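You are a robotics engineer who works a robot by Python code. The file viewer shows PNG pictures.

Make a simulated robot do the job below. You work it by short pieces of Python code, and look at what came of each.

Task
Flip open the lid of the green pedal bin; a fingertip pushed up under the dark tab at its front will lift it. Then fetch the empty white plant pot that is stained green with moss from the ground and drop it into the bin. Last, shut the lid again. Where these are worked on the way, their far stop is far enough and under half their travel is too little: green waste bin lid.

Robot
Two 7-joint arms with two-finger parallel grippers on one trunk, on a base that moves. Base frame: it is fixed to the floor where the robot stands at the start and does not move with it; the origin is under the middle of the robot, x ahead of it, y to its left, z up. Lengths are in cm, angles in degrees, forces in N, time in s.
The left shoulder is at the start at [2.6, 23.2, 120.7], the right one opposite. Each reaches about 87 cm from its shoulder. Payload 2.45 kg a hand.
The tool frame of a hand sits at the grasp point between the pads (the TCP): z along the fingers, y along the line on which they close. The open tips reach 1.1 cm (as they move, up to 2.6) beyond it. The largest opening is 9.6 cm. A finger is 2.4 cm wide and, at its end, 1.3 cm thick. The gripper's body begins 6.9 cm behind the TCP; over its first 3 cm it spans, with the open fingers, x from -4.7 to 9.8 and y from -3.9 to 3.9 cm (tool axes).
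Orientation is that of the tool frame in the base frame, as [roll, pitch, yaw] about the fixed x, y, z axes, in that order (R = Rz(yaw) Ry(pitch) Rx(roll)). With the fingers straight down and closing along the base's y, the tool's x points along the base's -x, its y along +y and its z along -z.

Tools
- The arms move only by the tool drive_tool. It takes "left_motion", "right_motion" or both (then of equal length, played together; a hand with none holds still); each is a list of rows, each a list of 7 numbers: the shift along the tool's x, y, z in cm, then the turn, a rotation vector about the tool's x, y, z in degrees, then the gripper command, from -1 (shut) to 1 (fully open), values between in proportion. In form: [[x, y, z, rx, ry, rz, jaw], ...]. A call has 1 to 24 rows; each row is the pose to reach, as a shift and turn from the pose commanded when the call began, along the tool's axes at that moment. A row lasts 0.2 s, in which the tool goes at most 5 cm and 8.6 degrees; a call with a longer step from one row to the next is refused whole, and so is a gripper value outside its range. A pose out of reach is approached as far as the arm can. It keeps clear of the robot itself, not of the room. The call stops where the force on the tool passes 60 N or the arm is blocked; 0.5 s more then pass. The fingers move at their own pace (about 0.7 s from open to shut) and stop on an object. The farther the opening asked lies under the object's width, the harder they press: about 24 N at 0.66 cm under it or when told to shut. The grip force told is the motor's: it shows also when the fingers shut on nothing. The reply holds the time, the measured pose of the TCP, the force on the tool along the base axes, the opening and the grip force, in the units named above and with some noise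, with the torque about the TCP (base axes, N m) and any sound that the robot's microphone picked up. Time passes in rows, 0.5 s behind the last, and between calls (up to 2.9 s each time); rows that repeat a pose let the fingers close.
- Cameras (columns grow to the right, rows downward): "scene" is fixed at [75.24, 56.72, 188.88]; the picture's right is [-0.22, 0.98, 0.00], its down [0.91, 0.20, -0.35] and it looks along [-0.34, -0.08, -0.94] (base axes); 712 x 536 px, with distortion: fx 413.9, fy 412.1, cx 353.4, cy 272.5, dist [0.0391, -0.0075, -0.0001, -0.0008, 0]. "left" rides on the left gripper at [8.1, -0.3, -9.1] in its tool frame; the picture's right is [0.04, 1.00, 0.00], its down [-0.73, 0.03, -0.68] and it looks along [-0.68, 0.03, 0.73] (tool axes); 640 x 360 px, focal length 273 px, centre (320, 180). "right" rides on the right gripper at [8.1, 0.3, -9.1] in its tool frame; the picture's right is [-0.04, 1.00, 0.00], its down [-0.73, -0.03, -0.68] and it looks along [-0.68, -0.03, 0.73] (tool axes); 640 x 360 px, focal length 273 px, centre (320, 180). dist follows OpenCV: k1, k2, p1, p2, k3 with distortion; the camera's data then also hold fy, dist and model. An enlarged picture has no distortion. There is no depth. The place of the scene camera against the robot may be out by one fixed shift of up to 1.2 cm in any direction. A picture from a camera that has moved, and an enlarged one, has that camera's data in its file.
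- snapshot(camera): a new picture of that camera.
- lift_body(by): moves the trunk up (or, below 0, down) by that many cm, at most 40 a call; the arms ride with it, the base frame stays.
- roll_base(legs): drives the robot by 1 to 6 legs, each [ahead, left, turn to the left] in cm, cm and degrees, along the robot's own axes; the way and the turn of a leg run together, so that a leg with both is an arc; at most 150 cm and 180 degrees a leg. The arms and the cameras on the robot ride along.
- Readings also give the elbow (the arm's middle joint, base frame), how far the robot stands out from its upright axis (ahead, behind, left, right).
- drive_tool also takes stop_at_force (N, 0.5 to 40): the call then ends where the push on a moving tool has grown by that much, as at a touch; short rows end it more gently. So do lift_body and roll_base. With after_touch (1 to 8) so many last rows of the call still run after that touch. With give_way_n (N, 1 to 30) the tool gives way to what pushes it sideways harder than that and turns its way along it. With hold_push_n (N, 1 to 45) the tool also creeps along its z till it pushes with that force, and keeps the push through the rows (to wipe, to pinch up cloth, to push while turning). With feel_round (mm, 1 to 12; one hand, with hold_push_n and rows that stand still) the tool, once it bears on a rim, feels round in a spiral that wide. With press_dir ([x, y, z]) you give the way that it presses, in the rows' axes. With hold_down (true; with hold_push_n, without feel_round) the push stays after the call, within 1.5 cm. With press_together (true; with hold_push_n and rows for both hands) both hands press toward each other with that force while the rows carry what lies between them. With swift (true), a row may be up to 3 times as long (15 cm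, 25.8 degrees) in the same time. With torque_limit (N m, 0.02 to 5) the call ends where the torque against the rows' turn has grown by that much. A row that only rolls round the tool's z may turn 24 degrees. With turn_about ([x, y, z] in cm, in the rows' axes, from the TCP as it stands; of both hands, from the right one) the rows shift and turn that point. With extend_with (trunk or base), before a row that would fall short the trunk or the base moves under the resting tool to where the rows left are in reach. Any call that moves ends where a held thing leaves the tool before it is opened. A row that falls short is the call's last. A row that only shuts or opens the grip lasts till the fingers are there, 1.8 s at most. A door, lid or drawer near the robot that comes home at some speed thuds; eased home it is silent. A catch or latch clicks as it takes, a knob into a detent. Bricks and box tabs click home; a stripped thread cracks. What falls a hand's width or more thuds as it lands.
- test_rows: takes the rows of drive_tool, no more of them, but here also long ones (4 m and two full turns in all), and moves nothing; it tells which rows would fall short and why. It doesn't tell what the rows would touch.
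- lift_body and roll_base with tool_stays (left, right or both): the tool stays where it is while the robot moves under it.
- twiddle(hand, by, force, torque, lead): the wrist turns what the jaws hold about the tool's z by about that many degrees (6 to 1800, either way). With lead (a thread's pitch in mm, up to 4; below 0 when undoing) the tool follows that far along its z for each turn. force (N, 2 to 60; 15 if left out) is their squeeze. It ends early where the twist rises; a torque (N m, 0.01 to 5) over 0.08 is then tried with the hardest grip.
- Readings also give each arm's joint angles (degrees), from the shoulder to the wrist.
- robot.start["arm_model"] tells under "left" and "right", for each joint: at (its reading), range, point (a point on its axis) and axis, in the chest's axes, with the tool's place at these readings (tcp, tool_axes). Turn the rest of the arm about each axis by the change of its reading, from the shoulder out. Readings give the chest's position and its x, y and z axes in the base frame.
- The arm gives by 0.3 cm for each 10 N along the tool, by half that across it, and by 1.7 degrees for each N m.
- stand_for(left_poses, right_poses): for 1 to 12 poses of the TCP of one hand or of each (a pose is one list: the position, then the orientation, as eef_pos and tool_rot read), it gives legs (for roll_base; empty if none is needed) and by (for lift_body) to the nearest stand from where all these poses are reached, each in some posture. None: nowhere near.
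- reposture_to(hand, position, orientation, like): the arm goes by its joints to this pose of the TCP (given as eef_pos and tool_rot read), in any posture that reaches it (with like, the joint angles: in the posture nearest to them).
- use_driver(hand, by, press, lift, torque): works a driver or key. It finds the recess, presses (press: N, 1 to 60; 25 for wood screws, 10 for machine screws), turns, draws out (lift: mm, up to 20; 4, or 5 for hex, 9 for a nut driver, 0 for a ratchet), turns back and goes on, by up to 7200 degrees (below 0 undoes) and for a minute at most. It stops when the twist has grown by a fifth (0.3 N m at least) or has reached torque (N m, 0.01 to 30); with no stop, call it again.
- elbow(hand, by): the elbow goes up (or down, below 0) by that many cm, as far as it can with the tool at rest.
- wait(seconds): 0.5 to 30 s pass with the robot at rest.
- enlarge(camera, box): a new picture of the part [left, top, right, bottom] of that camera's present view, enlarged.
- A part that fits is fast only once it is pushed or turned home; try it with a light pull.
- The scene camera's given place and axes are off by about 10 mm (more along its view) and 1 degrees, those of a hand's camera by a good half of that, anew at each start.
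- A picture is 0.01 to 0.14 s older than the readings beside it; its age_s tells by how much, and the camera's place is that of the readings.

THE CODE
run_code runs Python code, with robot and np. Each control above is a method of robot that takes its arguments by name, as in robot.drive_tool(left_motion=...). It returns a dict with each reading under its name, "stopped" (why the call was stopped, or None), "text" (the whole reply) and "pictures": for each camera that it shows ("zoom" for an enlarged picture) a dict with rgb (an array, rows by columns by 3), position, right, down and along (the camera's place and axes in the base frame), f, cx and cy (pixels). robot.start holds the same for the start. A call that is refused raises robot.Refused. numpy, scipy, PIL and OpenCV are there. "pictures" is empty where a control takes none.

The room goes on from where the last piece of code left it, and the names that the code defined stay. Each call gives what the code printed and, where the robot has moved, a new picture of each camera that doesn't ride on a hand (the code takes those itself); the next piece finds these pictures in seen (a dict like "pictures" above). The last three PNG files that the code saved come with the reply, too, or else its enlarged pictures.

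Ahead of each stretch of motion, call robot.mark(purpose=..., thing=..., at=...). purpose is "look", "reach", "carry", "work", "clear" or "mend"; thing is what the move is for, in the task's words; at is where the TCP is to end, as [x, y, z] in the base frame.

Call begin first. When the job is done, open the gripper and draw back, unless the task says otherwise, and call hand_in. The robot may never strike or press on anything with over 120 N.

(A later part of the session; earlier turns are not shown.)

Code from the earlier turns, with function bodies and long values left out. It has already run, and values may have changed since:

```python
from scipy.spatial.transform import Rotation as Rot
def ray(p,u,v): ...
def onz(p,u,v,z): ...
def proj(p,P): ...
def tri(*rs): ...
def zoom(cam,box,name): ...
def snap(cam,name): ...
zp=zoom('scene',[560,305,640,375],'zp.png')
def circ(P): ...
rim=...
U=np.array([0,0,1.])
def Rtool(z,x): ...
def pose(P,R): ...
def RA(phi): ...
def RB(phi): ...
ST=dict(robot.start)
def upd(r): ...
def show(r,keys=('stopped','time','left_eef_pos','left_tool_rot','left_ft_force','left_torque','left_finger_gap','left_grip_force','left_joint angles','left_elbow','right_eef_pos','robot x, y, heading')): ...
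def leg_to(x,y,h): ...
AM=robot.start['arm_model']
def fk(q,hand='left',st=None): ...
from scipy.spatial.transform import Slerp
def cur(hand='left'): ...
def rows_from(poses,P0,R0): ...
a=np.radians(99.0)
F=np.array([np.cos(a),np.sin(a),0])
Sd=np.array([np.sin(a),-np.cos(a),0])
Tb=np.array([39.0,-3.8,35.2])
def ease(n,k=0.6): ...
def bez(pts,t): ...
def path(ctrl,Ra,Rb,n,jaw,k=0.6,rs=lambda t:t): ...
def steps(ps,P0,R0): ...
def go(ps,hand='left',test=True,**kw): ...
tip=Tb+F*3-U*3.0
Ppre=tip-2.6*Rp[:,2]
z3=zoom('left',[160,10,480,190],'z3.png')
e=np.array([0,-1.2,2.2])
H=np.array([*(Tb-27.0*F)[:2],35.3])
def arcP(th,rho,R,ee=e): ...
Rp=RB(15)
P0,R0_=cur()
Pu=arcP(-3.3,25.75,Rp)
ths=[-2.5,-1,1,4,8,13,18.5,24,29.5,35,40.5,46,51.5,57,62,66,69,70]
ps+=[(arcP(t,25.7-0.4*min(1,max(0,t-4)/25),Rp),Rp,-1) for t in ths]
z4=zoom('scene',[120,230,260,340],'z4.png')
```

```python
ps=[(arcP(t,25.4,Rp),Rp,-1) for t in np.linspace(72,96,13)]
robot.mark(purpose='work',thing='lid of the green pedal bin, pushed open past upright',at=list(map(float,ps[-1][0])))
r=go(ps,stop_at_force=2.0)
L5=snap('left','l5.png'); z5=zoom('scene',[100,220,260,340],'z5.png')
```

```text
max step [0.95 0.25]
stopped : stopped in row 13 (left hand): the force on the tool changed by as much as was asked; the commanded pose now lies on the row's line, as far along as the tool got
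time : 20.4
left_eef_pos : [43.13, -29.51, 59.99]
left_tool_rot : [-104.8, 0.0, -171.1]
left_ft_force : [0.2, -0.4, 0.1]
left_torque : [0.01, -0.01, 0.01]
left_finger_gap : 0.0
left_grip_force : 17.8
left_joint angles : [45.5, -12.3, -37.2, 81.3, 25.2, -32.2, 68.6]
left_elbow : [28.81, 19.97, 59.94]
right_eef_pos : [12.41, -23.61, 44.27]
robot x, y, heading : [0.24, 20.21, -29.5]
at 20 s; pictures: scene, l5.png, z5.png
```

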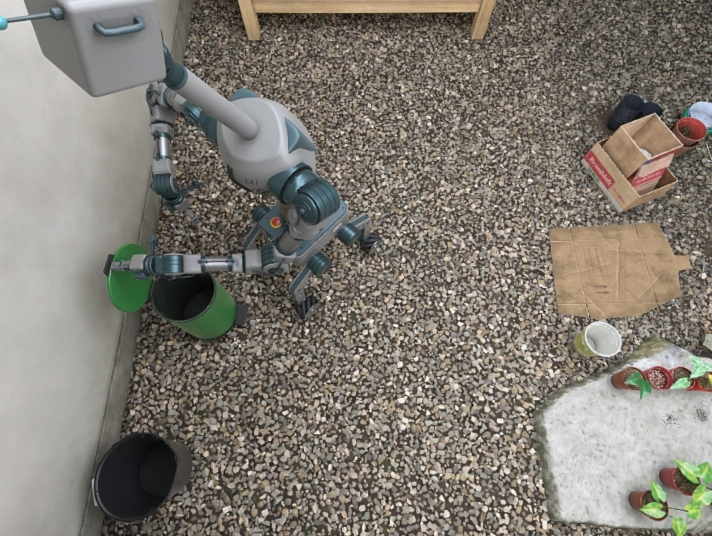

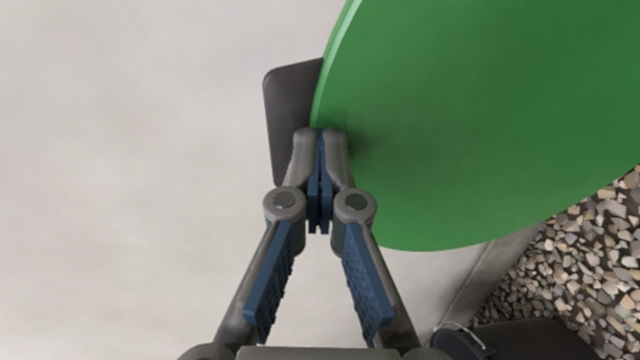

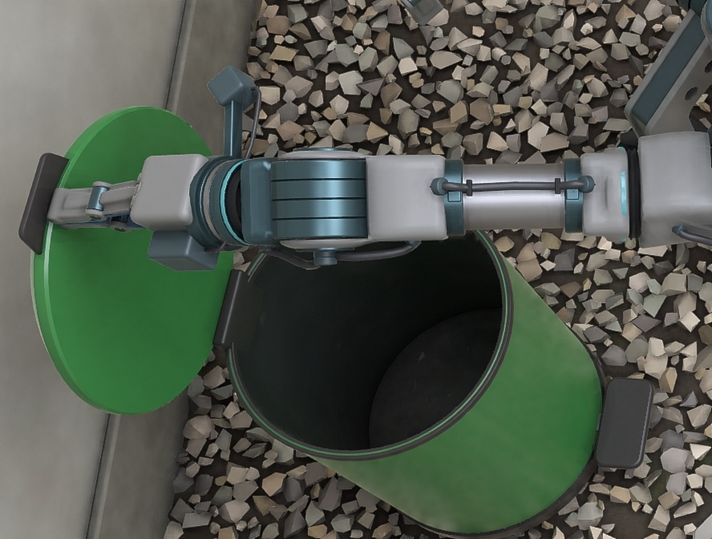

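```python
z6=zoom('scene',[90,240,140,290],'z6.png'); z7=zoom('left',[220,30,380,200],'z7.png')
print('pedal',[onz(z5,*q,3).round(1) for q in [(612,376),(657,382),(643,470),(597,464)]])
rim5=[(229,365),(245,405),(290,442),(350,457),(410,448),(460,418),(498,370),(513,310),(503,260),(490,238)]
for h in (34.5,35,35.5): print(h,circ(np.array([onz(z5,*q,h) for q in rim5])))
rim5i=[(240,372),(258,405),(300,436),(350,446),(405,437),(455,407),(490,362),(501,310),(493,262)]
print(circ(np.array([onz(z5,*q,35) for q in rim5i])))
print(tri(ray(z5,43,152),ray(L5,262,71)), tri(ray(z5,68,159),ray(L5,322,58)))
```

```text
pedal [array([33.8, -7. ,  3. ]), array([33.4, -2.2,  3. ]), array([42.6, -0.8,  3. ]), array([43. , -5.6,  3. ])]
34.5 (array([ 40.59, -18.26]), np.float64(12.28), array([ 0.14,  0.08, -0.2 , -0.17,  0.06,  0.11,  0.11,  0.  , -0.06,
       -0.07]))
35 (array([ 40.7 , -18.02]), np.float64(12.24), array([ 0.14,  0.08, -0.2 , -0.17,  0.06,  0.11,  0.11,  0.  , -0.06,
       -0.07]))
35.5 (array([ 40.81, -17.77]), np.float64(12.2), array([ 0.13,  0.07, -0.2 , -0.17,  0.06,  0.11,  0.11,  0.  , -0.06,
       -0.07]))
(array([ 40.54, -18.22]), np.float64(11.45), array([ 0.1 ,  0.02, -0.09, -0.13,  0.  ,  0.09,  0.15, -0.1 , -0.06]))
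(array([ 39.83050734, -33.09940457,  62.02480742]), [0.35, 0.35]) (array([ 39.23633865, -32.74532144,  59.57544309]), [0.33, 0.33])
at 20 s; pictures: z6.png, z7.png
```

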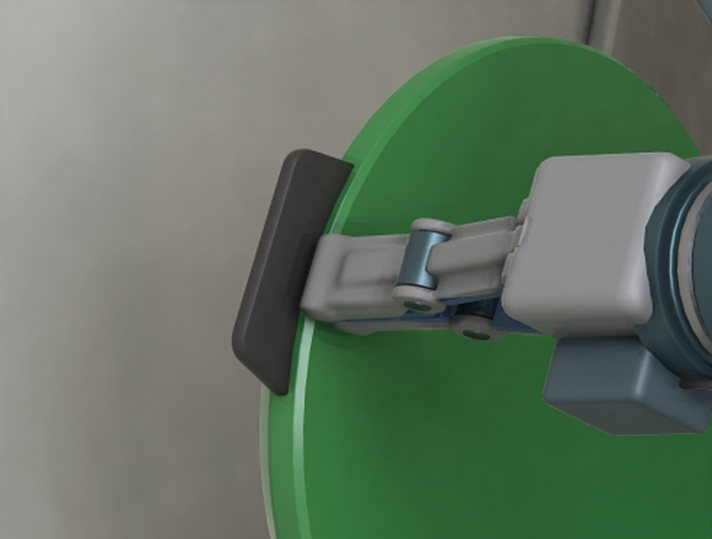

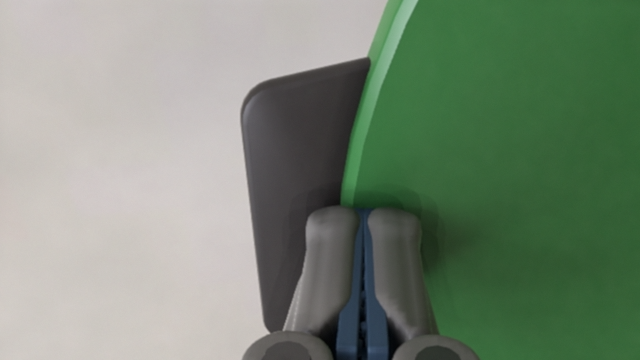

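```python
def Rz(d): return Rot.from_euler('z',d,degrees=True).as_matrix()
def r2w(p,st=None):
    x,y,h=st or ST['robot x, y, heading']; return Rz(h)@np.array(p,float)+[x,y,0]
def w2r(p,st=None):
    x,y,h=st or ST['robot x, y, heading']; return Rz(-h)@(np.array(p,float)-[x,y,0])
def Rdown(yaw): return Rot.from_euler('xyz',[180,0,yaw],degrees=True).as_matrix()
POT=np.array([18.3,150.55,16.0])
stand2=[5,98,18]
pr=w2r(POT,stand2); print('pot in robot frame',pr)
h=ST['robot x, y, heading'][2]
from scipy.optimize import least_squares
rng=np.array(AM['left']['range'])
def ik(P,R,q0,w=0.01):
    def f(q):
        p,r,_=fk(q); return np.r_[p-P,np.degrees(Rot.from_matrix(R.T@r).as_rotvec())*0.5,w*(q-q0)]
    s=least_squares(f,np.clip(q0,rng[:,0]+1,rng[:,1]-1),bounds=(rng[:,0],rng[:,1])); return s.x,np.linalg.norm(s.fun[:6])
P0,R0_=cur()
for yaw in (240,270):
    Rg=Rdown(yaw)
    g=pr+Rg[:,1]*6.9+[0,0,-1.3]; hov=g+Rg[:,0]*7+[0,0,22]
    ps=path([P0,P0+F*22+U*2,r2w([52,42,60]),r2w(hov)],R0_,Rz(h)@Rg,24,-1,k=0.5)
    print(yaw,g.round(1),hov.round(1),steps(ps,P0,R0_))
    tp=ps[3::4]+[(r2w(g+[0,0,5]),Rz(h)@Rg,-1),(r2w(g),Rz(h)@Rg,-1)]
    print(robot.test_rows(left_motion=rows_from(tp,P0,R0_))['text'])
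    q=np.array(ST['left_joint angles'],float)
    for P,R,_ in tp:
        q,er=ik(P,R,q); print('  ',w2r(P).round(0),q.round(0),round(er,2))
```

```text
pot in robot frame [28.88789472 45.86809391 16.        ]
240 [22.9 49.3 14.7] [19.4 43.3 36.7] [4.75 4.05]
every row is in reach
   [ 58. -15.  61.] [ 38.  -7. -34. 101.  19. -51.  76.] 0.01
   [53. -1. 60.] [ 32.   6. -26. 122.  24. -74.  81.] 0.01
   [48. 17. 58.] [ 23.  23.  -7. 132.  40. -89.  80.] 0.01
   [40. 32. 52.] [  5.  33.  13. 130.  49. -92.  69.] 0.01
   [30. 41. 44.] [-14.  32.  22. 124.  44. -85.  60.] 0.01
   [19. 43. 37.] [-25.  27.  21. 118.  34. -74.  56.] 0.01
   [23. 49. 20.] [  0.  26.  11.  70.  35. -54.  38.] 0.03
   [23. 49. 15.] [  9.  24.   9.  52.  36. -46.  30.] 0.02
270 [22.  45.9 14.7] [22.  38.9 36.7] [4.57 4.63]
every row is in reach
   [ 58. -15.  61.] [ 36.  -9. -33. 101.  15. -51.  77.] 0.01
   [53. -1. 60.] [ 28.  -1. -24. 123.  16. -75.  84.] 0.01
   [48. 16. 58.] [ 21.  12.  -4. 134.  29. -93.  87.] 0.01
   [41. 31. 52.] [  9.  20.  15. 132.  37. -98.  84.] 0.01
   [31. 38. 44.] [ -6.  19.  22. 126.  33. -94.  81.] 0.01
   [22. 39. 37.] [-17.  14.  20. 121.  24. -84.  81.] 0.01
   [22. 46. 20.] [ -1.  17.  17.  76.  27. -58.  66.] 0.02
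   [22. 46. 15.] [  6.  17.  16.  59.  28. -49.  61.] 0.01
at 20 s; pictures: scene
```

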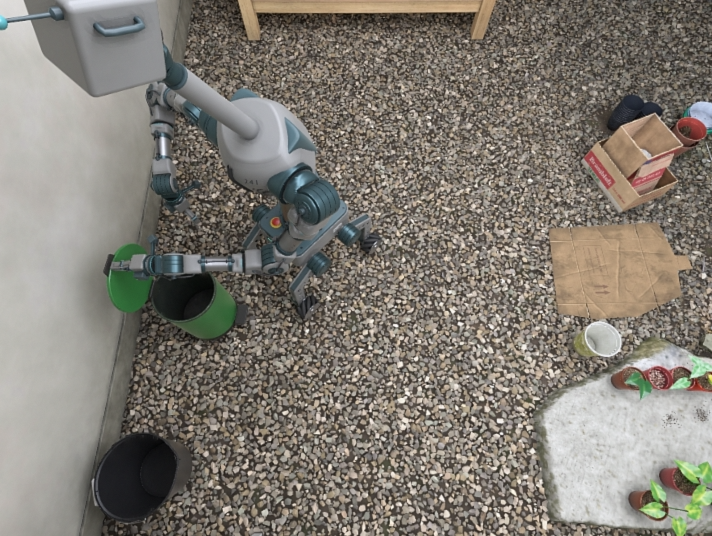

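```python
stand2=[6,97.5,27]
pr=w2r(POT,stand2); Rg=Rdown(240)
g=pr+Rg[:,1]*6.9+[0,0,-1.3]; hov=g+Rg[:,0]*6+[0,0,23]; print(pr,g,hov)
P0,R0_=cur(); h=ST['robot x, y, heading'][2]
ps=path([P0,P0+F*20+U*1,r2w([48,34,60]),r2w(hov)],R0_,Rz(h)@Rg,24,lambda t:-1+1.2*np.clip((t-0.3)/0.4,0,1),k=0.6)
print(steps(ps,P0,R0_))
robot.mark(purpose='clear',thing='open lid of the green pedal bin',at=list(map(float,ps[-1][0])))
r=go(ps)
z8=zoom('scene',[90,220,260,350],'z8.png')
```

```text
[35.04357626 41.68381296 16.        ] [29.06800097 45.13381296 14.7       ] [26.06800097 39.93766054 37.7       ]
[4.52 4.21]
max step [4.52 4.21]
stopped : None
time : 25.6
left_eef_pos : [42.29, 42.37, 37.57]
left_tool_rot : [-180.0, 0.0, -149.7]
left_ft_force : [0.5, -0.7, 0.6]
left_torque : [-0.04, -0.04, 0.0]
left_finger_gap : 5.73
left_grip_force : 0.0
left_joint angles : [-15.3, 31.5, 12.4, 118.9, 32.5, -81.5, 65.5]
left_elbow : [16.1, 58.98, 65.59]
right_eef_pos : [12.43, -23.57, 44.3]
robot x, y, heading : [0.24, 20.21, -29.5]
at 26 s; pictures: scene, z8.png
```

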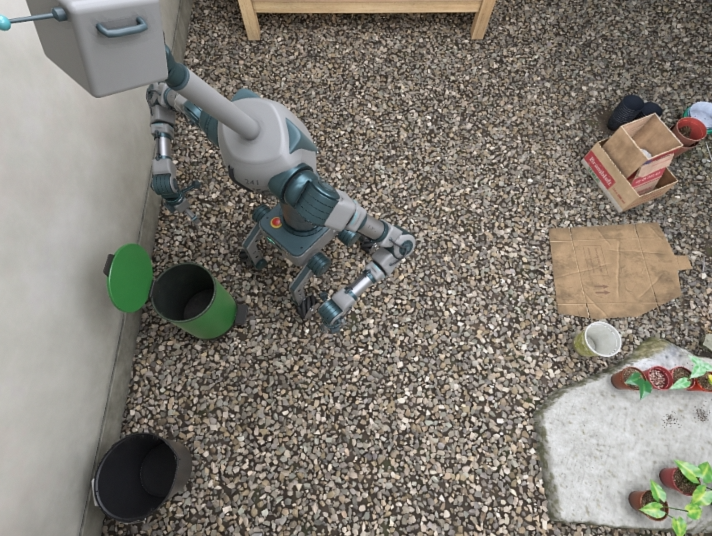

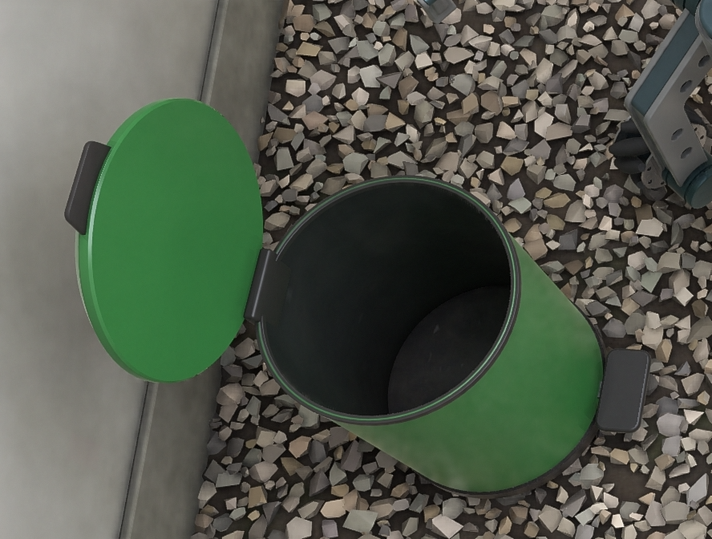

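```python
def arc_states(lg,n=40,st=None):
    x,y,h=st or ST['robot x, y, heading']; out=[]
    for i in range(n):
        d=Rz(h+lg[2]/n/2)@np.array([lg[0]/n,lg[1]/n,0]); x+=d[0];y+=d[1];h+=lg[2]/n; out.append([x,y,h])
    return out
def clear(lg):
    obs={'pedal':([33.4,-2.2,0],0),'pedal2':([42.6,-0.8,0],0),'bin':([40.8,-18.2,0],12.8),'pot':([18.3,150.5,0],7.4),'card':([7.1,138.7,0],0),'card2':([-15,135.6,0],0),'slab':([43.7,136.4,0],0)}
    for k,(p,rad) in obs.items():
        m=1e9
        for s in arc_states(lg):
            q=np.abs(w2r(p,s)[:2])-[29.5,25]; m=min(m,np.linalg.norm(np.maximum(q,0))-rad)
        print(k,round(m,1),end='; ')
    print()
lg=leg_to(*stand2); print(lg); clear(lg)
gw=r2w(g,stand2)
robot.mark(purpose='reach',thing='empty white plant pot stained with moss',at=list(map(float,gw)))
r=upd(robot.roll_base(legs=[lg])); show(r)
L6=snap('left','l6.png'); z9=zoom('scene',[520,260,660,380],'z9.png')
```

```text
[4.242368804872758, 80.62446763329528, 56.5]
pedal 6.8; pedal2 13.9; bin 9.3; pot 10.1; card 11.2; card2 18.5; slab 20.5; 
stopped : None
time : 30.1
left_eef_pos : [13.76, 146.16, 37.63]
left_tool_rot : [179.9, -0.1, -94.9]
left_ft_force : [-1.0, -0.4, -0.8]
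left_torque : [0.0, -0.03, 0.0]
left_finger_gap : 5.73
left_grip_force : 0.1
left_joint angles : [-15.2, 31.5, 12.2, 118.9, 32.4, -81.6, 65.6]
left_elbow : [-15.29, 134.03, 65.52]
right_eef_pos : [50.05, 83.56, 44.22]
robot x, y, heading : [7.23, 98.77, 24.8]
at 30 s; pictures: scene, l6.png, z9.png
```

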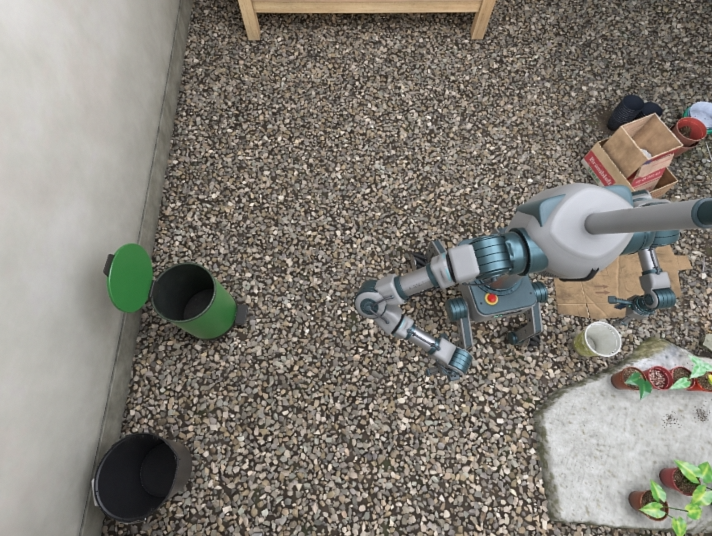

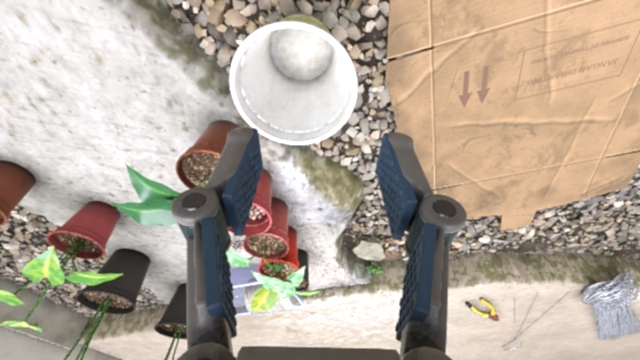

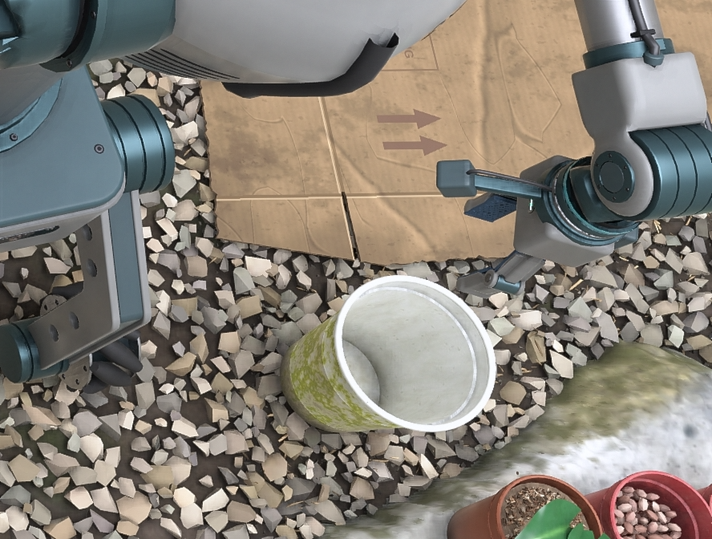

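```python
z10=zoom('left',[170,5,420,150],'z10.png')
rimL=[(229,82),(236,55),(255,32),(290,21),(325,31),(348,53),(357,85),(350,115),(330,137),(298,145),(265,137),(240,113)]
for hh in (14,15,15.5,16,16.5,17): print(hh,circ(np.array([onz(L6,*q,hh) for q in rimL]))[:2],circ(np.array([onz(zp,*q,hh) for q in rim]))[:2])
print(circ(np.array([onz(L6,*q,0.8) for q in [(269,52),(275,70),(300,82),(322,74),(333,55)]])))
P0,R0_=cur()
print(proj(z9,[P0+R0_@np.array([0,s*3.5,1.9]) for s in(-1,1)]))
```

```text
14 (array([ 17.17, 153.16]), np.float64(7.98)) (array([ 17.75, 151.58]), np.float64(7.43))
15 (array([ 17.05, 152.7 ]), np.float64(7.73)) (array([ 18.08, 151.04]), np.float64(7.39))
15.5 (array([ 16.99, 152.47]), np.float64(7.61)) (array([ 18.24, 150.77]), np.float64(7.37))
16 (array([ 16.93, 152.24]), np.float64(7.49)) (array([ 18.41, 150.49]), np.float64(7.35))
16.5 (array([ 16.87, 152.01]), np.float64(7.37)) (array([ 18.57, 150.22]), np.float64(7.33))
17 (array([ 16.81, 151.77]), np.float64(7.25)) (array([ 18.74, 149.95]), np.float64(7.31))
(array([ 16.98, 152.23]), np.float64(5.17), array([-0.13,  0.18, -0.05, -0.09,  0.08]))
[[490.07439726 279.44555704]
 [497.10632917 202.66605518]]
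at 30 s; pictures: z10.png
```

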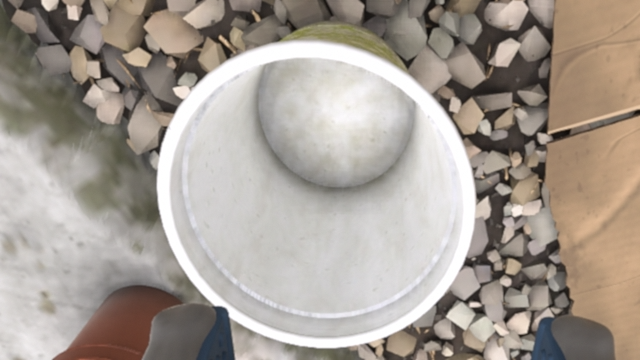

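```python
POT=np.array([16.95,152.2,16.1]); P0,R0_=cur(); Rg=Rdown(-94.9)
G=POT+Rg[:,1]*7.1+[0,0,-1.4]; print(G)
ps=path([P0,G+U*13,G+U*6,G],R0_,Rg,10,0.1,k=0.8)+[(G,Rg,0.1),(G,Rg,-1)]
robot.mark(purpose='reach',thing='empty white plant pot stained with moss',at=list(map(float,G)))
r=go(ps)
L7=snap('left','l7.png'); z11=zoom('scene',[550,280,660,370],'z11.png')
```

```text
[  9.8759484  152.80646015  14.7       ]
max step [3.55 0.02]
stopped : None
time : 33.3
left_eef_pos : [9.98, 152.82, 14.91]
left_tool_rot : [-178.9, -0.2, -94.9]
left_ft_force : [1.3, 0.5, 5.1]
left_torque : [-0.13, -0.7, 0.0]
left_finger_gap : 1.48
left_grip_force : 24.2
left_joint angles : [9.6, 25.9, 2.2, 55.1, 37.9, -45.8, 36.6]
left_elbow : [-3.4, 135.91, 59.17]
right_eef_pos : [50.02, 83.58, 44.23]
robot x, y, heading : [7.23, 98.79, 24.8]
at 33 s; pictures: scene, l7.png, z11.png
```

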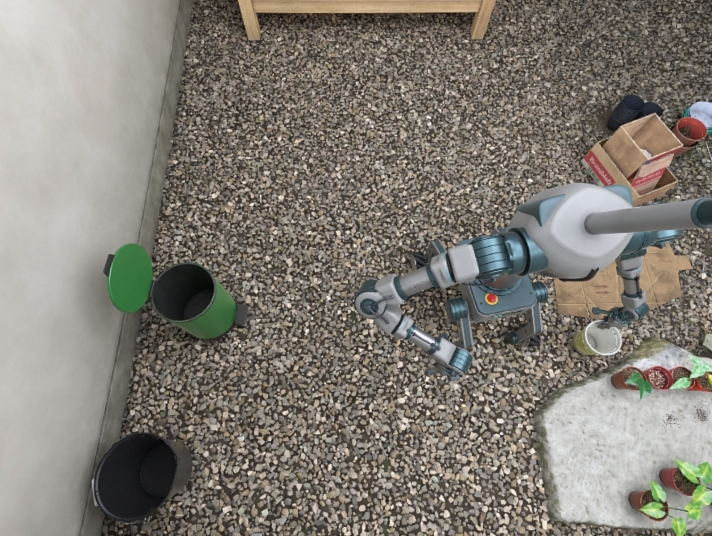

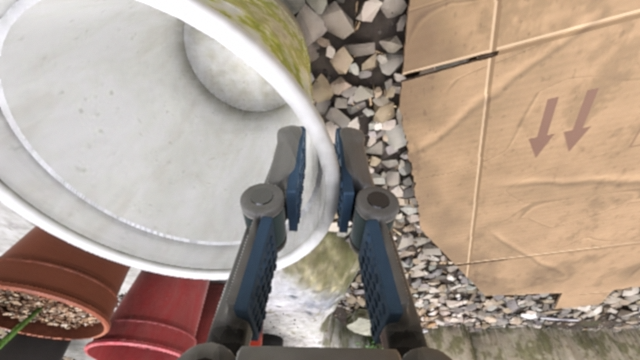

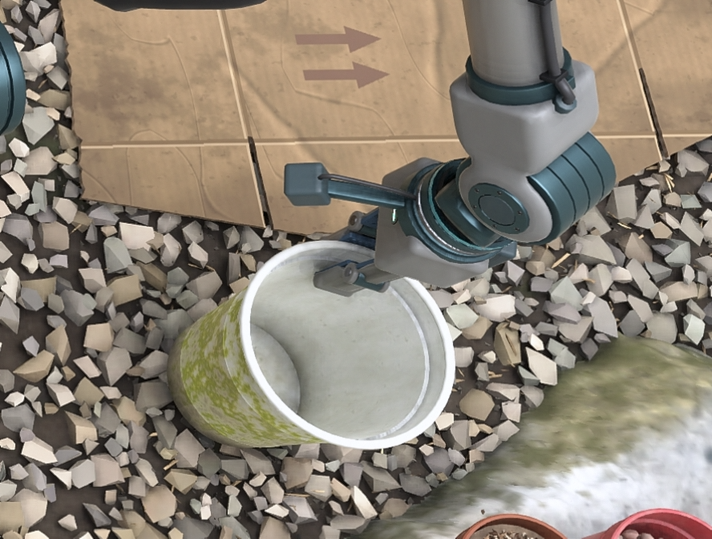

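```python
P0,R0_=np.array(G),Rg
def tilt(R,d): return R@Rot.from_euler('x',d,degrees=True).as_matrix()
Pe=G+U*16+Rz(24.8)@np.array([4,-3,0])
ps=path([G,G+U*9,Pe],Rg,tilt(Rg,8),8,-1,k=0.7)
robot.mark(purpose='carry',thing='empty white plant pot stained with moss',at=list(map(float,Pe)))
rows=rows_from(ps,G,Rg)
r=upd(robot.drive_tool(left_motion=rows)); show(r)
L8=snap('left','l8.png'); z12=zoom('scene',[550,270,690,380],'z12.png')
```

```text
stopped : None
time : 35.8
left_eef_pos : [14.76, 151.8, 30.56]
left_tool_rot : [-172.0, 0.0, -94.9]
left_ft_force : [-0.5, -1.0, 0.0]
left_torque : [0.03, 0.05, 0.02]
left_finger_gap : 1.14
left_grip_force : 23.5
left_joint angles : [-8.0, 31.2, 12.0, 98.1, 40.0, -64.7, 52.0]
left_elbow : [-12.26, 135.21, 64.08]
right_eef_pos : [50.01, 83.62, 44.15]
robot x, y, heading : [7.22, 98.79, 24.8]
at 36 s; pictures: scene, l8.png, z12.png
```

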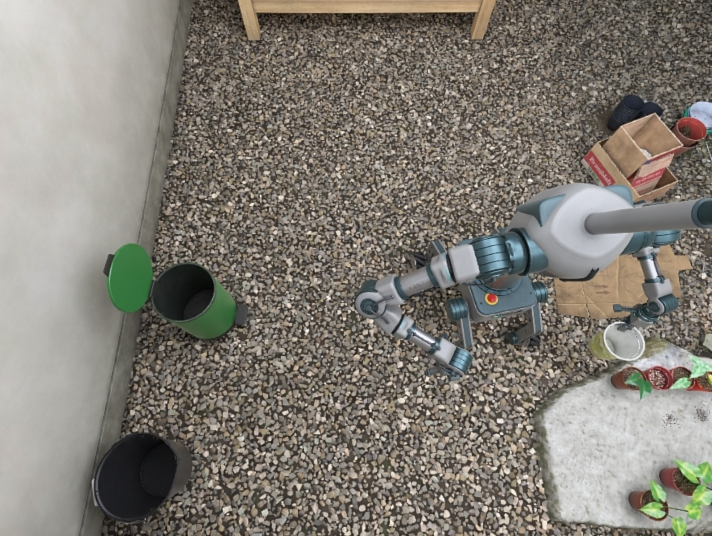

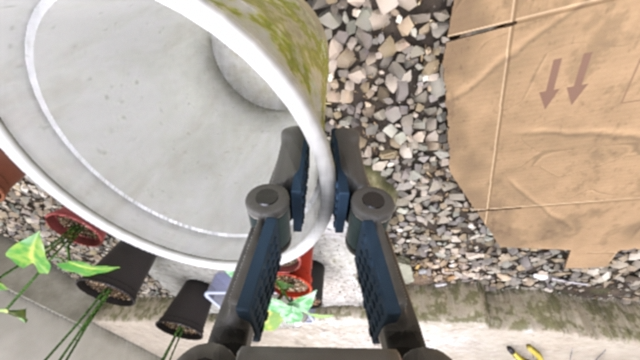

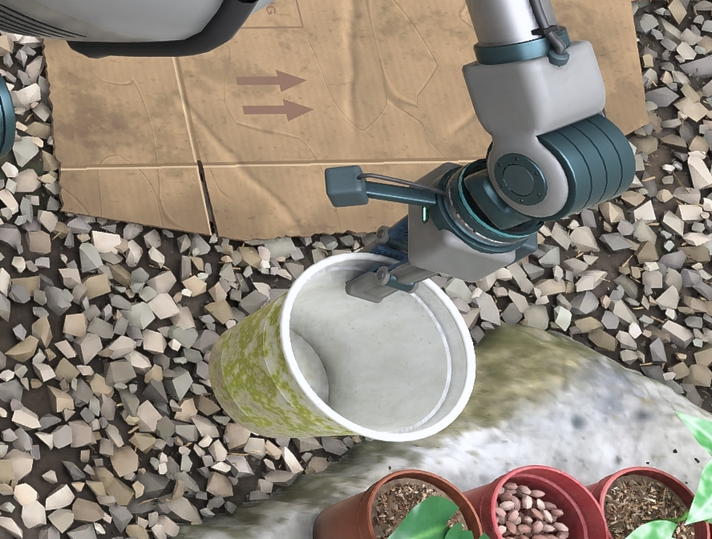

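```python
def fitpot(cam,rimpts,botpts,c0,cam2=None,rim2=None,bot2=None):
    def res(x):
        c=x[:3]; n=np.array([x[3],x[4],1]);n/=np.linalg.norm(n); out=[]
        for pts,cc,rad in((rimpts,c,7.45),(botpts,c-15.3*n,5.1)):
            for q in pts:
                o,d=ray(cam,*q); p=o+d*((cc-o)@n)/(d@n); out.append(np.linalg.norm(p-cc)-rad)
        return out
    s=least_squares(res,[*c0,0,0]); n=np.array([s.x[3],s.x[4],1]);n/=np.linalg.norm(n)
    return s.x[:3],n,np.round(s.fun,2)
P0,R0_=cur()
c,n,rs=fitpot(L8,[(205,0),(255,38),(300,90),(325,140),(333,200),(310,245),(240,267),(160,258),(80,216),(20,160)],[(211,38),(220,70),(245,97),(280,110)],P0+[7,0,1])
print(c,n,rs); c_t=R0_.T@(c-P0); n_t=R0_.T@n; print(c_t,n_t)
print(circ(np.array([onz(z8,*q,35) for q in [(258,340),(290,395),(360,423),(440,410),(500,355),(522,280),(500,215),(450,183),(390,177),(320,205)]])))
stand3=[3,15,-38]; h=ST['robot x, y, heading'][2]
br=w2r([41,-18,0],stand3); print(br)
Rr=tilt(Rdown(240),10)
Fr=Rz(38)@F
def tcp_for(center,R): return center-R@c_t
carry=tcp_for(br+Fr*9+U*58,Rr); over=tcp_for(br+U*55,Rr); low=tcp_for(br-Fr*0.5+U*35,Rr)
print(carry,over,low)
ps=path([P0,P0+U*18,r2w(carry+[0,16,2]),r2w(carry)],R0_,Rz(h)@Rr,18,-1)
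tp=ps[2::3]+[(r2w(over),Rz(h)@Rr,-1),(r2w(low),Rz(h)@Rr,-1)]
print(steps(ps,P0,R0_),robot.test_rows(left_motion=rows_from(tp,P0,R0_))['text'])
q=np.array(ST['left_joint angles'],float)
for P,R,_ in tp:
    q,er=ik(P,R,q); print('  ',w2r(P).round(0),q.round(0),round(er,2))
lg=leg_to(*stand3); print(lg); clear(lg)
```

```text
[ 21.51053866 150.72691817  31.94677208] [ 0.04160473 -0.02122697  0.99890864] [-0.16 -0.04  0.04  0.05  0.04 -0.04 -0.31  0.39  0.19 -0.38  0.01  0.02
 -0.16 -0.14]
[ 0.49254979 -6.94418046 -0.42445977] [ 0.01759565 -0.18186597 -0.98316589]
(array([ 40.75, -17.95]), np.float64(12.37), array([ 0.13, -0.01, -0.2 ,  0.13,  0.  , -0.04,  0.11, -0.07, -0.02,
       -0.02]))
[50.26123732 -2.60921881  0.        ]
[38.06668776  7.33781511 56.37614445] [44.64887107  1.19982987 53.37614445] [45.01454792  0.85883069 33.37614445]
[3.88 0.15] every row is in reach
   [29. 44. 36.] [-12.  33.  16. 109.  41. -72.  57.] 0.0
   [31. 40. 44.] [-12.  34.  18. 125.  41. -84.  67.] 0.01
   [34. 32. 51.] [  -1.   33.    8.  138.   38. -101.   81.] 0.01
   [36. 22. 55.] [  20.   30.  -15.  143.   32. -115.   99.] 0.03
   [38. 13. 57.] [  42.   31.  -43.  139.   36. -115.  124.] 0.04
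   [38.  7. 56.] [  50.   25.  -54.  134.   35. -115.  132.] 0.01
   [45.  1. 53.] [  56.   15.  -57.  115.   32. -108.  127.] 0.01
   [45.  1. 33.] [ 47.  14. -65.  87.  22. -76. 121.] 0.01
[5.720637788531214, -88.06211834694486, -62.8]
pedal 3.8; pedal2 10.9; bin 6.2; pot 13.0; card 13.9; card2 19.8; slab 17.5;
at 36 s; pictures: scene
```

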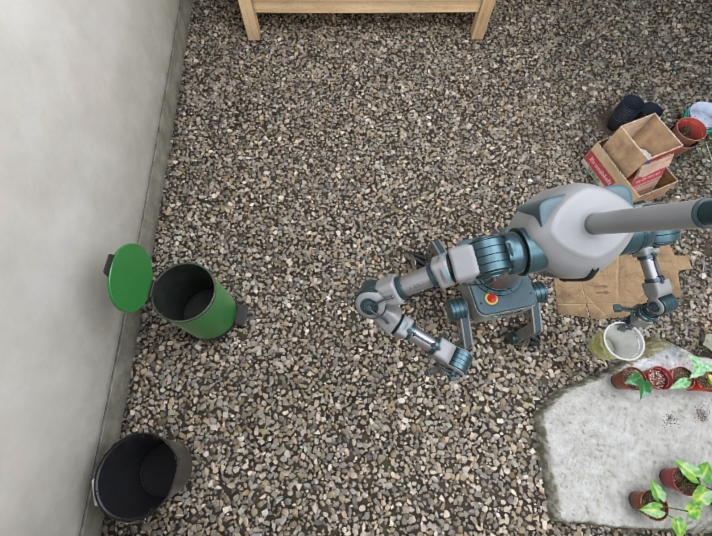

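```python
stand3=[-4,18,-36]; h=ST['robot x, y, heading'][2]
br=w2r([41,-18,0],stand3); Fr=Rz(36)@F
Rr=tilt(Rdown(240),10.5)
carry=tcp_for(br+Fr*10+U*57.5,Rr); over=tcp_for(br+U*55,Rr); low=tcp_for(br+U*35,Rr)
print(br,carry,over,low)
P0,R0_=cur()
ps=path([P0,P0+U*16,r2w(carry+[-2,18,0]),r2w(carry)],R0_,Rz(h)@Rr,18,-1)
tp=ps[2::3]+[(r2w(over),Rz(h)@Rr,-1),(r2w(low),Rz(h)@Rr,-1)]
t=robot.test_rows(left_motion=rows_from(tp,P0,R0_))['text']; print(t)
q=np.array(ST['left_joint angles'],float)
for P,R,_ in tp:
    q,er=ik(P,R,q); print('  ',w2r(P).round(0),q.round(0),round(er,2))
lg=leg_to(*stand3); print(lg); clear(lg)
if 'every row' in t:
    robot.mark(purpose='carry',thing='empty white plant pot stained with moss, to the green bin',at=list(map(float,r2w(low,stand3))))
    r=go(ps)
    if r and r['stopped'] is None and r['left_finger_gap']>0.5:
        r=upd(robot.roll_base(legs=[leg_to(*stand3)])); show(r)
L9=snap('left','l9.png'); z13=zoom('scene',[90,200,290,360],'z13.png')
```

```text
[57.56603383 -2.67427544  0.        ] [44.89509497  8.19862693 55.81717147] [51.96616278  1.12755912 53.31717147] [51.96616278  1.12755912 33.31717147]
every row is in reach
   [30. 44. 36.] [-11.  33.  15. 108.  41. -71.  57.] 0.0
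   [32. 41. 43.] [-10.  34.  16. 121.  41. -83.  65.] 0.01
   [36. 33. 49.] [  3.  33.   7. 132.  37. -99.  78.] 0.01
   [41. 24. 54.] [  22.   24.  -10.  134.   29. -114.   88.] 0.01
   [44. 14. 55.] [  40.   24.  -32.  129.   31. -115.  108.] 0.03
   [45.  8. 56.] [  47.   19.  -42.  124.   30. -115.  115.] 0.01
   [52.  1. 53.] [  55.    8.  -46.  102.   26. -107.  113.] 0.01
   [52.  1. 33.] [ 48.   6. -52.  74.  19. -75. 107.] 0.02
[-3.441965254306143, -85.45261235836269, -60.8]
pedal 9.1; pedal2 16.0; bin 11.8; pot 12.9; card 13.8; card2 19.7; slab 18.2; 
max step [3.94 0.18]
stopped : None
time : 39.9
left_eef_pos : [44.41, 124.9, 56.13]
left_tool_rot : [-169.5, 0.1, -95.4]
left_ft_force : [-0.5, 0.1, -1.5]
left_torque : [-0.01, 0.06, -0.03]
left_finger_gap : 1.14
left_grip_force : 23.5
left_joint angles : [59.7, 29.3, -56.4, 125.5, 42.7, -105.9, 130.3]
left_elbow : [18.9, 145.65, 65.73]
right_eef_pos : [50.04, 83.57, 44.12]
robot x, y, heading : [7.22, 98.79, 24.8]
stopped : None
time : 44.4
left_eef_pos : [38.41, 1.34, 55.86]
left_tool_rot : [-169.5, 0.0, -155.1]
left_ft_force : [0.6, -0.2, -0.6]
left_torque : [0.07, -0.02, -0.01]
left_finger_gap : 1.13
left_grip_force : 23.7
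left_joint angles : [59.5, 29.5, -56.2, 125.4, 42.8, -105.6, 130.1]
left_elbow : [43.61, 34.41, 65.78]
right_eef_pos : [5.54, -24.24, 44.28]
robot x, y, heading : [-2.8, 19.92, -34.8]
at 44 s; pictures: scene, l9.png, z13.png
```

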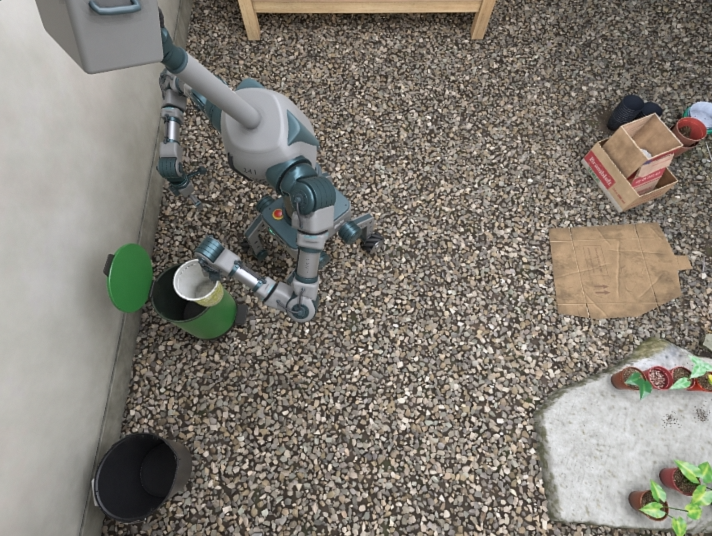

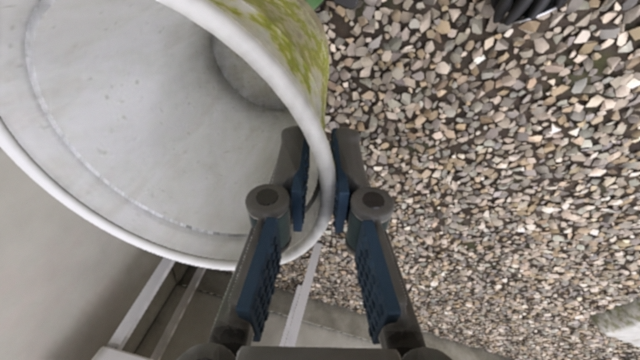

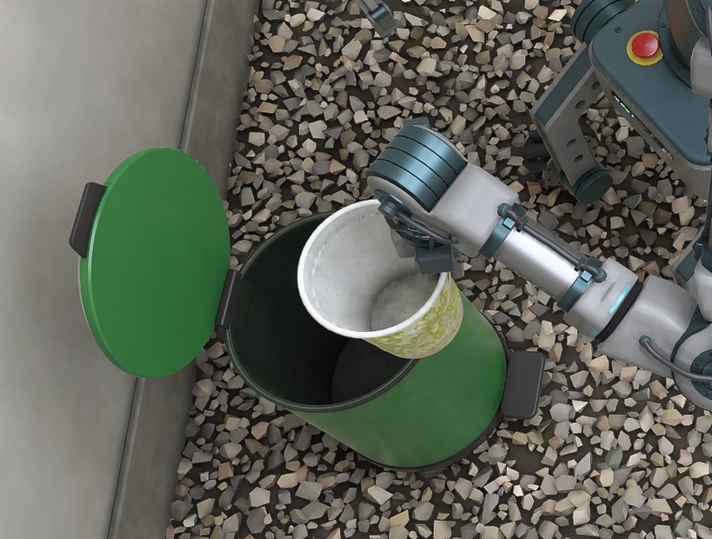

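```python
P0,R0_=cur(); cw=P0+R0_@c_t; print('pred',cw,R0_@n_t)
print('seen',circ(np.array([onz(z13,*q,cw[2]) for q in [(298,275),(308,237),(335,210),(370,200),(315,318),(360,338),(405,327),(436,300),(448,275)]])))
print('bottom',circ(np.array([onz(z13,*q,cw[2]-16) for q in [(390,352),(415,358),(440,350),(458,330),(463,310)]])))
print('bin',circ(np.array([onz(z13,*q,35) for q in [(226,340),(240,378),(275,404),(325,412),(375,396),(412,365),(255,250),(290,222),(325,212)]])))
```

```text
pred [40.80545807 -4.99042513 57.54282853] [-0.01610618 -0.00709353  0.99984512]
seen (array([40.68, -4.7 ]), np.float64(7.54), array([-0.04,  0.16,  0.14, -0.27, -0.08, -0.01, -0.03,  0.04,  0.08]))
bottom (array([40.88, -5.4 ]), np.float64(4.97), array([ 0.  , -0.01,  0.01, -0.01,  0.  ]))
bin (array([ 40.72, -18.28]), np.float64(12.34), array([-0.16,  0.09,  0.01,  0.05, -0.01, -0.03, -0.03,  0.16, -0.09]))
at 44 s; pictures: none, as the robot has not moved
```

```python
P0,R0_=cur(); yh=R0_[:,1].copy(); yh[2]=0; yh/=np.linalg.norm(yh)
cen=np.array([40.9,-18.3,0])-yh*1.0
low=tcp_for(cen+U*37.0,R0_); over=low.copy(); over[2]=P0[2]
ps=path([P0,over+U*0.5,over,low],R0_,R0_,13,-1,k=0.8)
for P,R,_ in ps:
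    b=P+R@(c_t-16*n_t); print(np.round([np.linalg.norm(b[:2]-[40.9,-18.3]),b[2]],1),end=' ')
robot.mark(purpose='carry',thing='empty white plant pot stained with moss, into the green bin',at=list(map(float,low)))
r=go(ps)
L10=snap('left','l10.png'); z14=zoom('scene',[90,200,290,360],'z14.png')
```

```text
[12.2 41.6] [10.2 41.6] [ 7.8 41.6] [ 5.4 41.5] [ 3.3 41. ] [ 1.7 39.9] [ 0.8 38.2] [ 0.7 35.8] [ 0.9 32.7] [ 1.  29.2] [ 1.  25.6] [ 1.  22.7] [ 1. 21.] max step [3.52 0.  ]
stopped : None
time : 48.1
left_eef_pos : [39.08, -12.97, 35.34]
left_tool_rot : [-169.5, 0.1, -155.1]
left_ft_force : [-0.5, -0.1, -0.5]
left_torque : [0.05, 0.03, -0.01]
left_finger_gap : 1.13
left_grip_force : 23.6
left_joint angles : [60.4, 6.1, -69.0, 70.5, 30.9, -72.3, 118.9]
left_elbow : [37.22, 21.57, 62.78]
right_eef_pos : [5.52, -24.3, 44.18]
robot x, y, heading : [-2.81, 19.9, -34.8]
at 48 s; pictures: scene, l10.png, z14.png
```

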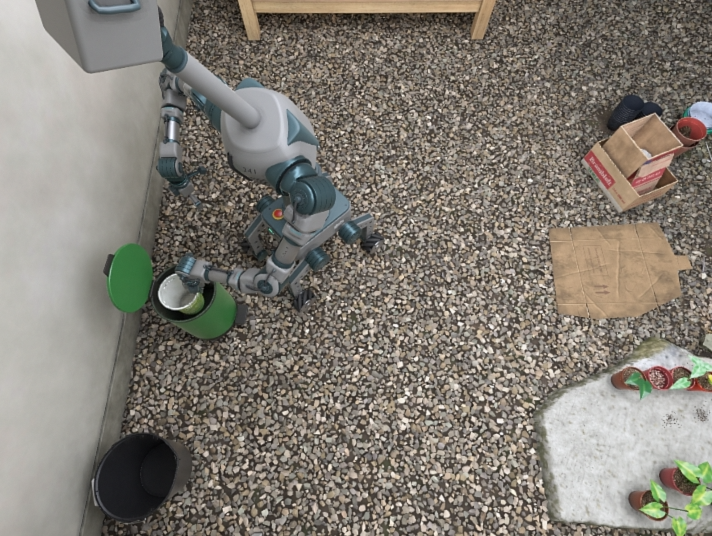

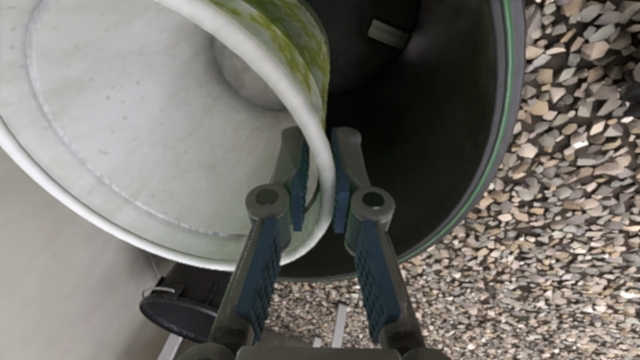

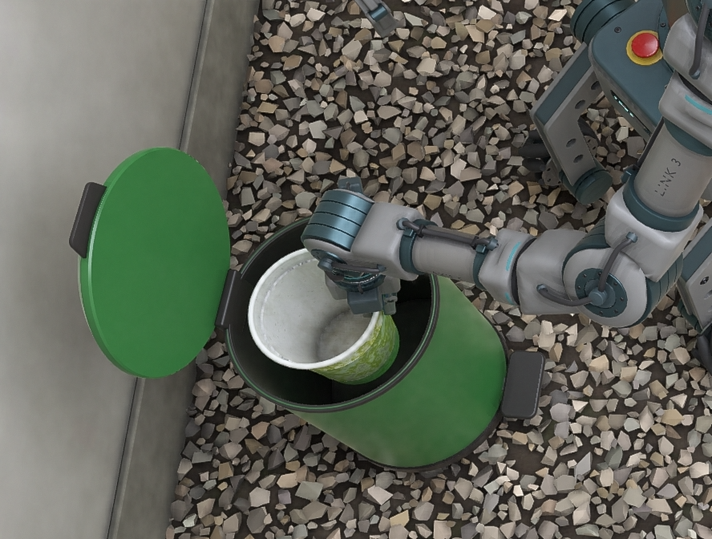

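```python
P0,R0_=cur()
robot.mark(purpose='clear',thing='white plant pot, let drop into the green bin',at=list(map(float,P0)))
r=upd(robot.drive_tool(left_motion=[[0,0,0,0,0,0,-0.15]])); print(r['text'])
L11=snap('left','l11.png'); z15=zoom('scene',[90,200,290,360],'z15.png')
```

```text
time: 48.9
left_eef_pos: [39.08, -12.95, 35.37]
left_tool_rot: [-169.6, 0.1, -155.1]
left_ft_force: [-0.6, -1.4, 0.0]
left_mean force: [-0.09, -0.14, -0.14]
left_torque: [0.02, 0.0, -0.03]
left_finger_gap: 4.1
left_grip_force: 0.0
left_joint angles: [60.4, 6.1, -69.0, 70.5, 30.9, -72.5, 118.9]
left_elbow: [37.22, 21.57, 62.78]
right_eef_pos: [5.52, -24.3, 44.18]
right_tool_rot: [-179.9, -0.3, 145.3]
right_ft_force: [0.7, 0.6, 0.8]
right_mean force: [-0.35, 0.05, -0.05]
right_torque: [0.01, -0.01, 0.02]
right_finger_gap: 9.61
right_grip_force: 0.1
right_joint angles: [14.7, 63.9, -31.0, 129.0, 43.5, -79.4, 49.0]
right_elbow: [-24.83, -29.52, 73.19]
left joints allow a turn about the tool's z of: [320.0, -90.0]
trunk travel left (down, up): [-7.4, 49.2]
robot x, y, heading: [-2.81, 19.9, -34.8]
stands out: [57.1, 30.4, 31.6, 61.6]
chest position: [4.31, 14.79, 90.68]
chest axes: [[0.7489, -0.5209, -0.4097], [0.5718, 0.8204, 0.0023], [0.3349, -0.236, 0.9122]]
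heard: thud
at 49 s; pictures: scene, l11.png, z15.png
```

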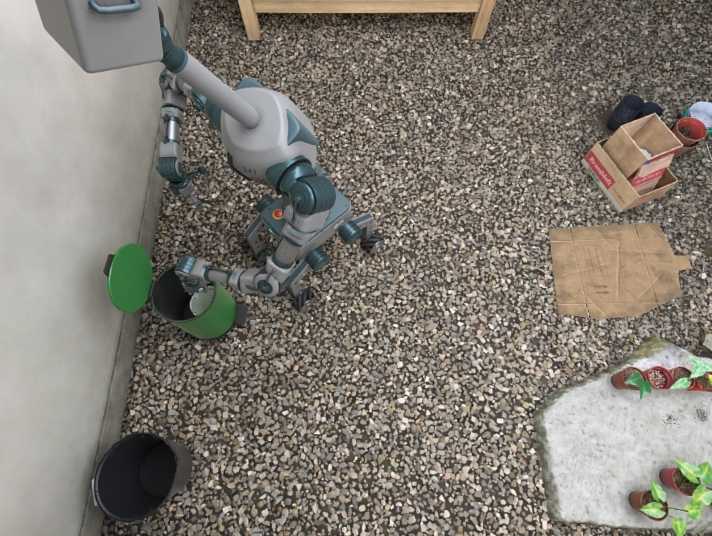

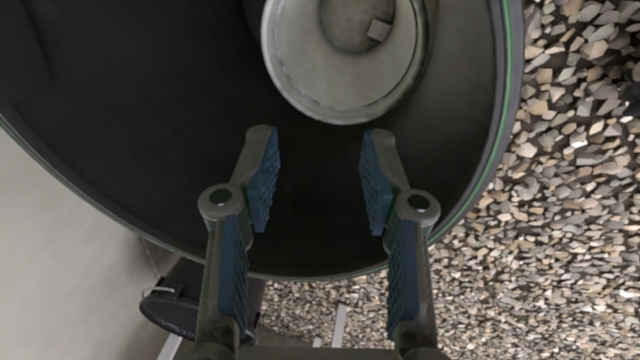

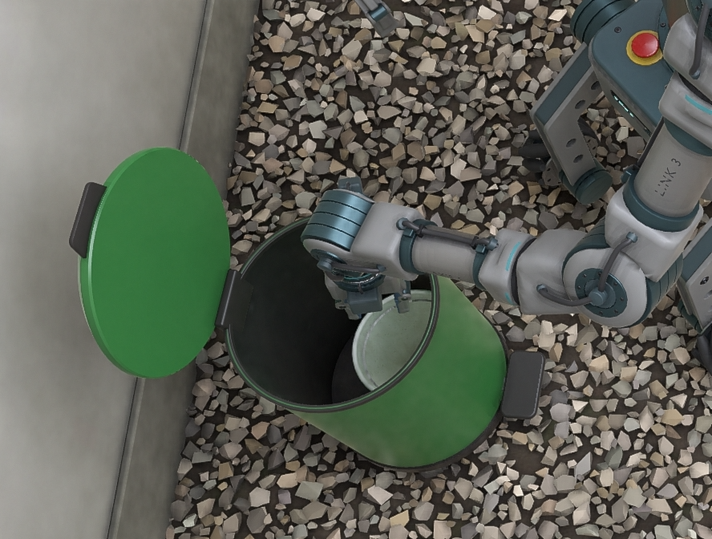

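```python
def uv(th):
    t=np.radians(th); return F*np.cos(t)+U*np.sin(t), -F*np.sin(t)+U*np.cos(t)
def cage(th,phi,gap,rho=25.55,dw=0):
    R=RB(phi); u,w=uv(th); dl=np.radians(phi-th)
    K=H+rho*u+(0.3+max(0,(26.9-25.55)*np.tan(-dl))+dw)*w
    return K-R@np.array([0,-gap/2,2.25]),R,gap/4.8-1
def lidc(P,th):
    u,w=uv(th); d=P-H; return np.round([d@u,d@w,d@Sd],1)
P0,R0_=cur()
Ph,Rh,jh=cage(95,67,4.1,rho=29.6,dw=0.3); print(Ph)
ps=path([P0,P0+U*20,Ph+F*10+U*5,Ph],R0_,Rh,15,-0.15,k=0.7)
for P,R,_ in ps: print(lidc(P+R@np.array([0,-3.35,2.2]),95),lidc(P+R@np.array([0,3.35,2.2]),95))
tp=ps[2::3]+[cage(95,67,2.6),cage(60,47,2.2),cage(30,27,1.8),cage(0,8,1.8)]
t=robot.test_rows(left_motion=rows_from(tp,P0,R0_))['text']; print(t)
if 'every row' in t:
    robot.mark(purpose='reach',thing='dark tab of the open bin lid',at=list(map(float,cage(95,67,2.6)[0])))
    r=go(ps)
L12=snap('left','l12.png'); z16=zoom('scene',[70,220,170,300],'z16.png'); z17=zoom('left',[200,20,440,200],'z17.png')
```

```text
[ 43.39994195 -31.58014013  65.94264566]
[ -1.  -14.3  -0.4] [ -2.8 -20.5  -2.1]
[  1.7 -14.4  -0.4] [ -0.2 -20.6  -2.1]
[  5.1 -14.4  -0.4] [  3.1 -20.6  -2. ]
[  9.  -14.1  -0.4] [  6.9 -20.3  -1.8]
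[ 13.1 -13.5  -0.3] [ 10.9 -19.7  -1.6]
[ 17.2 -12.5  -0.3] [ 14.9 -18.7  -1.4]
[ 21.  -11.2  -0.2] [ 18.6 -17.3  -1.2]
[24.4 -9.5 -0.1] [ 21.8 -15.7  -0.9]
[27.1 -7.6 -0. ] [ 24.4 -13.7  -0.7]
[29.  -5.6  0. ] [ 26.2 -11.7  -0.5]
[30.2 -3.5  0.1] [27.3 -9.6 -0.3]
[30.7 -1.6  0.1] [27.8 -7.6 -0.2]
[30.8  0.2  0.1] [27.7 -5.8 -0.1]
[30.5  1.5  0. ] [27.4 -4.4 -0. ]
[30.3  2.4  0. ] [27.1 -3.5 -0. ]
every row is in reach
max step [4.14 1.82]
stopped : None
time : 52.9
left_eef_pos : [43.1, -31.29, 66.26]
left_tool_rot : [-156.9, 0.3, -170.8]
left_ft_force : [-0.5, -0.2, 0.9]
left_torque : [0.02, 0.01, 0.04]
left_finger_gap : 4.1
left_grip_force : 0.0
left_joint angles : [91.3, -10.5, -56.8, 58.6, 45.5, -83.5, 99.8]
left_elbow : [39.92, 8.23, 78.77]
right_eef_pos : [5.52, -24.3, 44.18]
robot x, y, heading : [-2.81, 19.9, -34.8]
at 53 s; pictures: scene, l12.png, z16.png, z17.png
```

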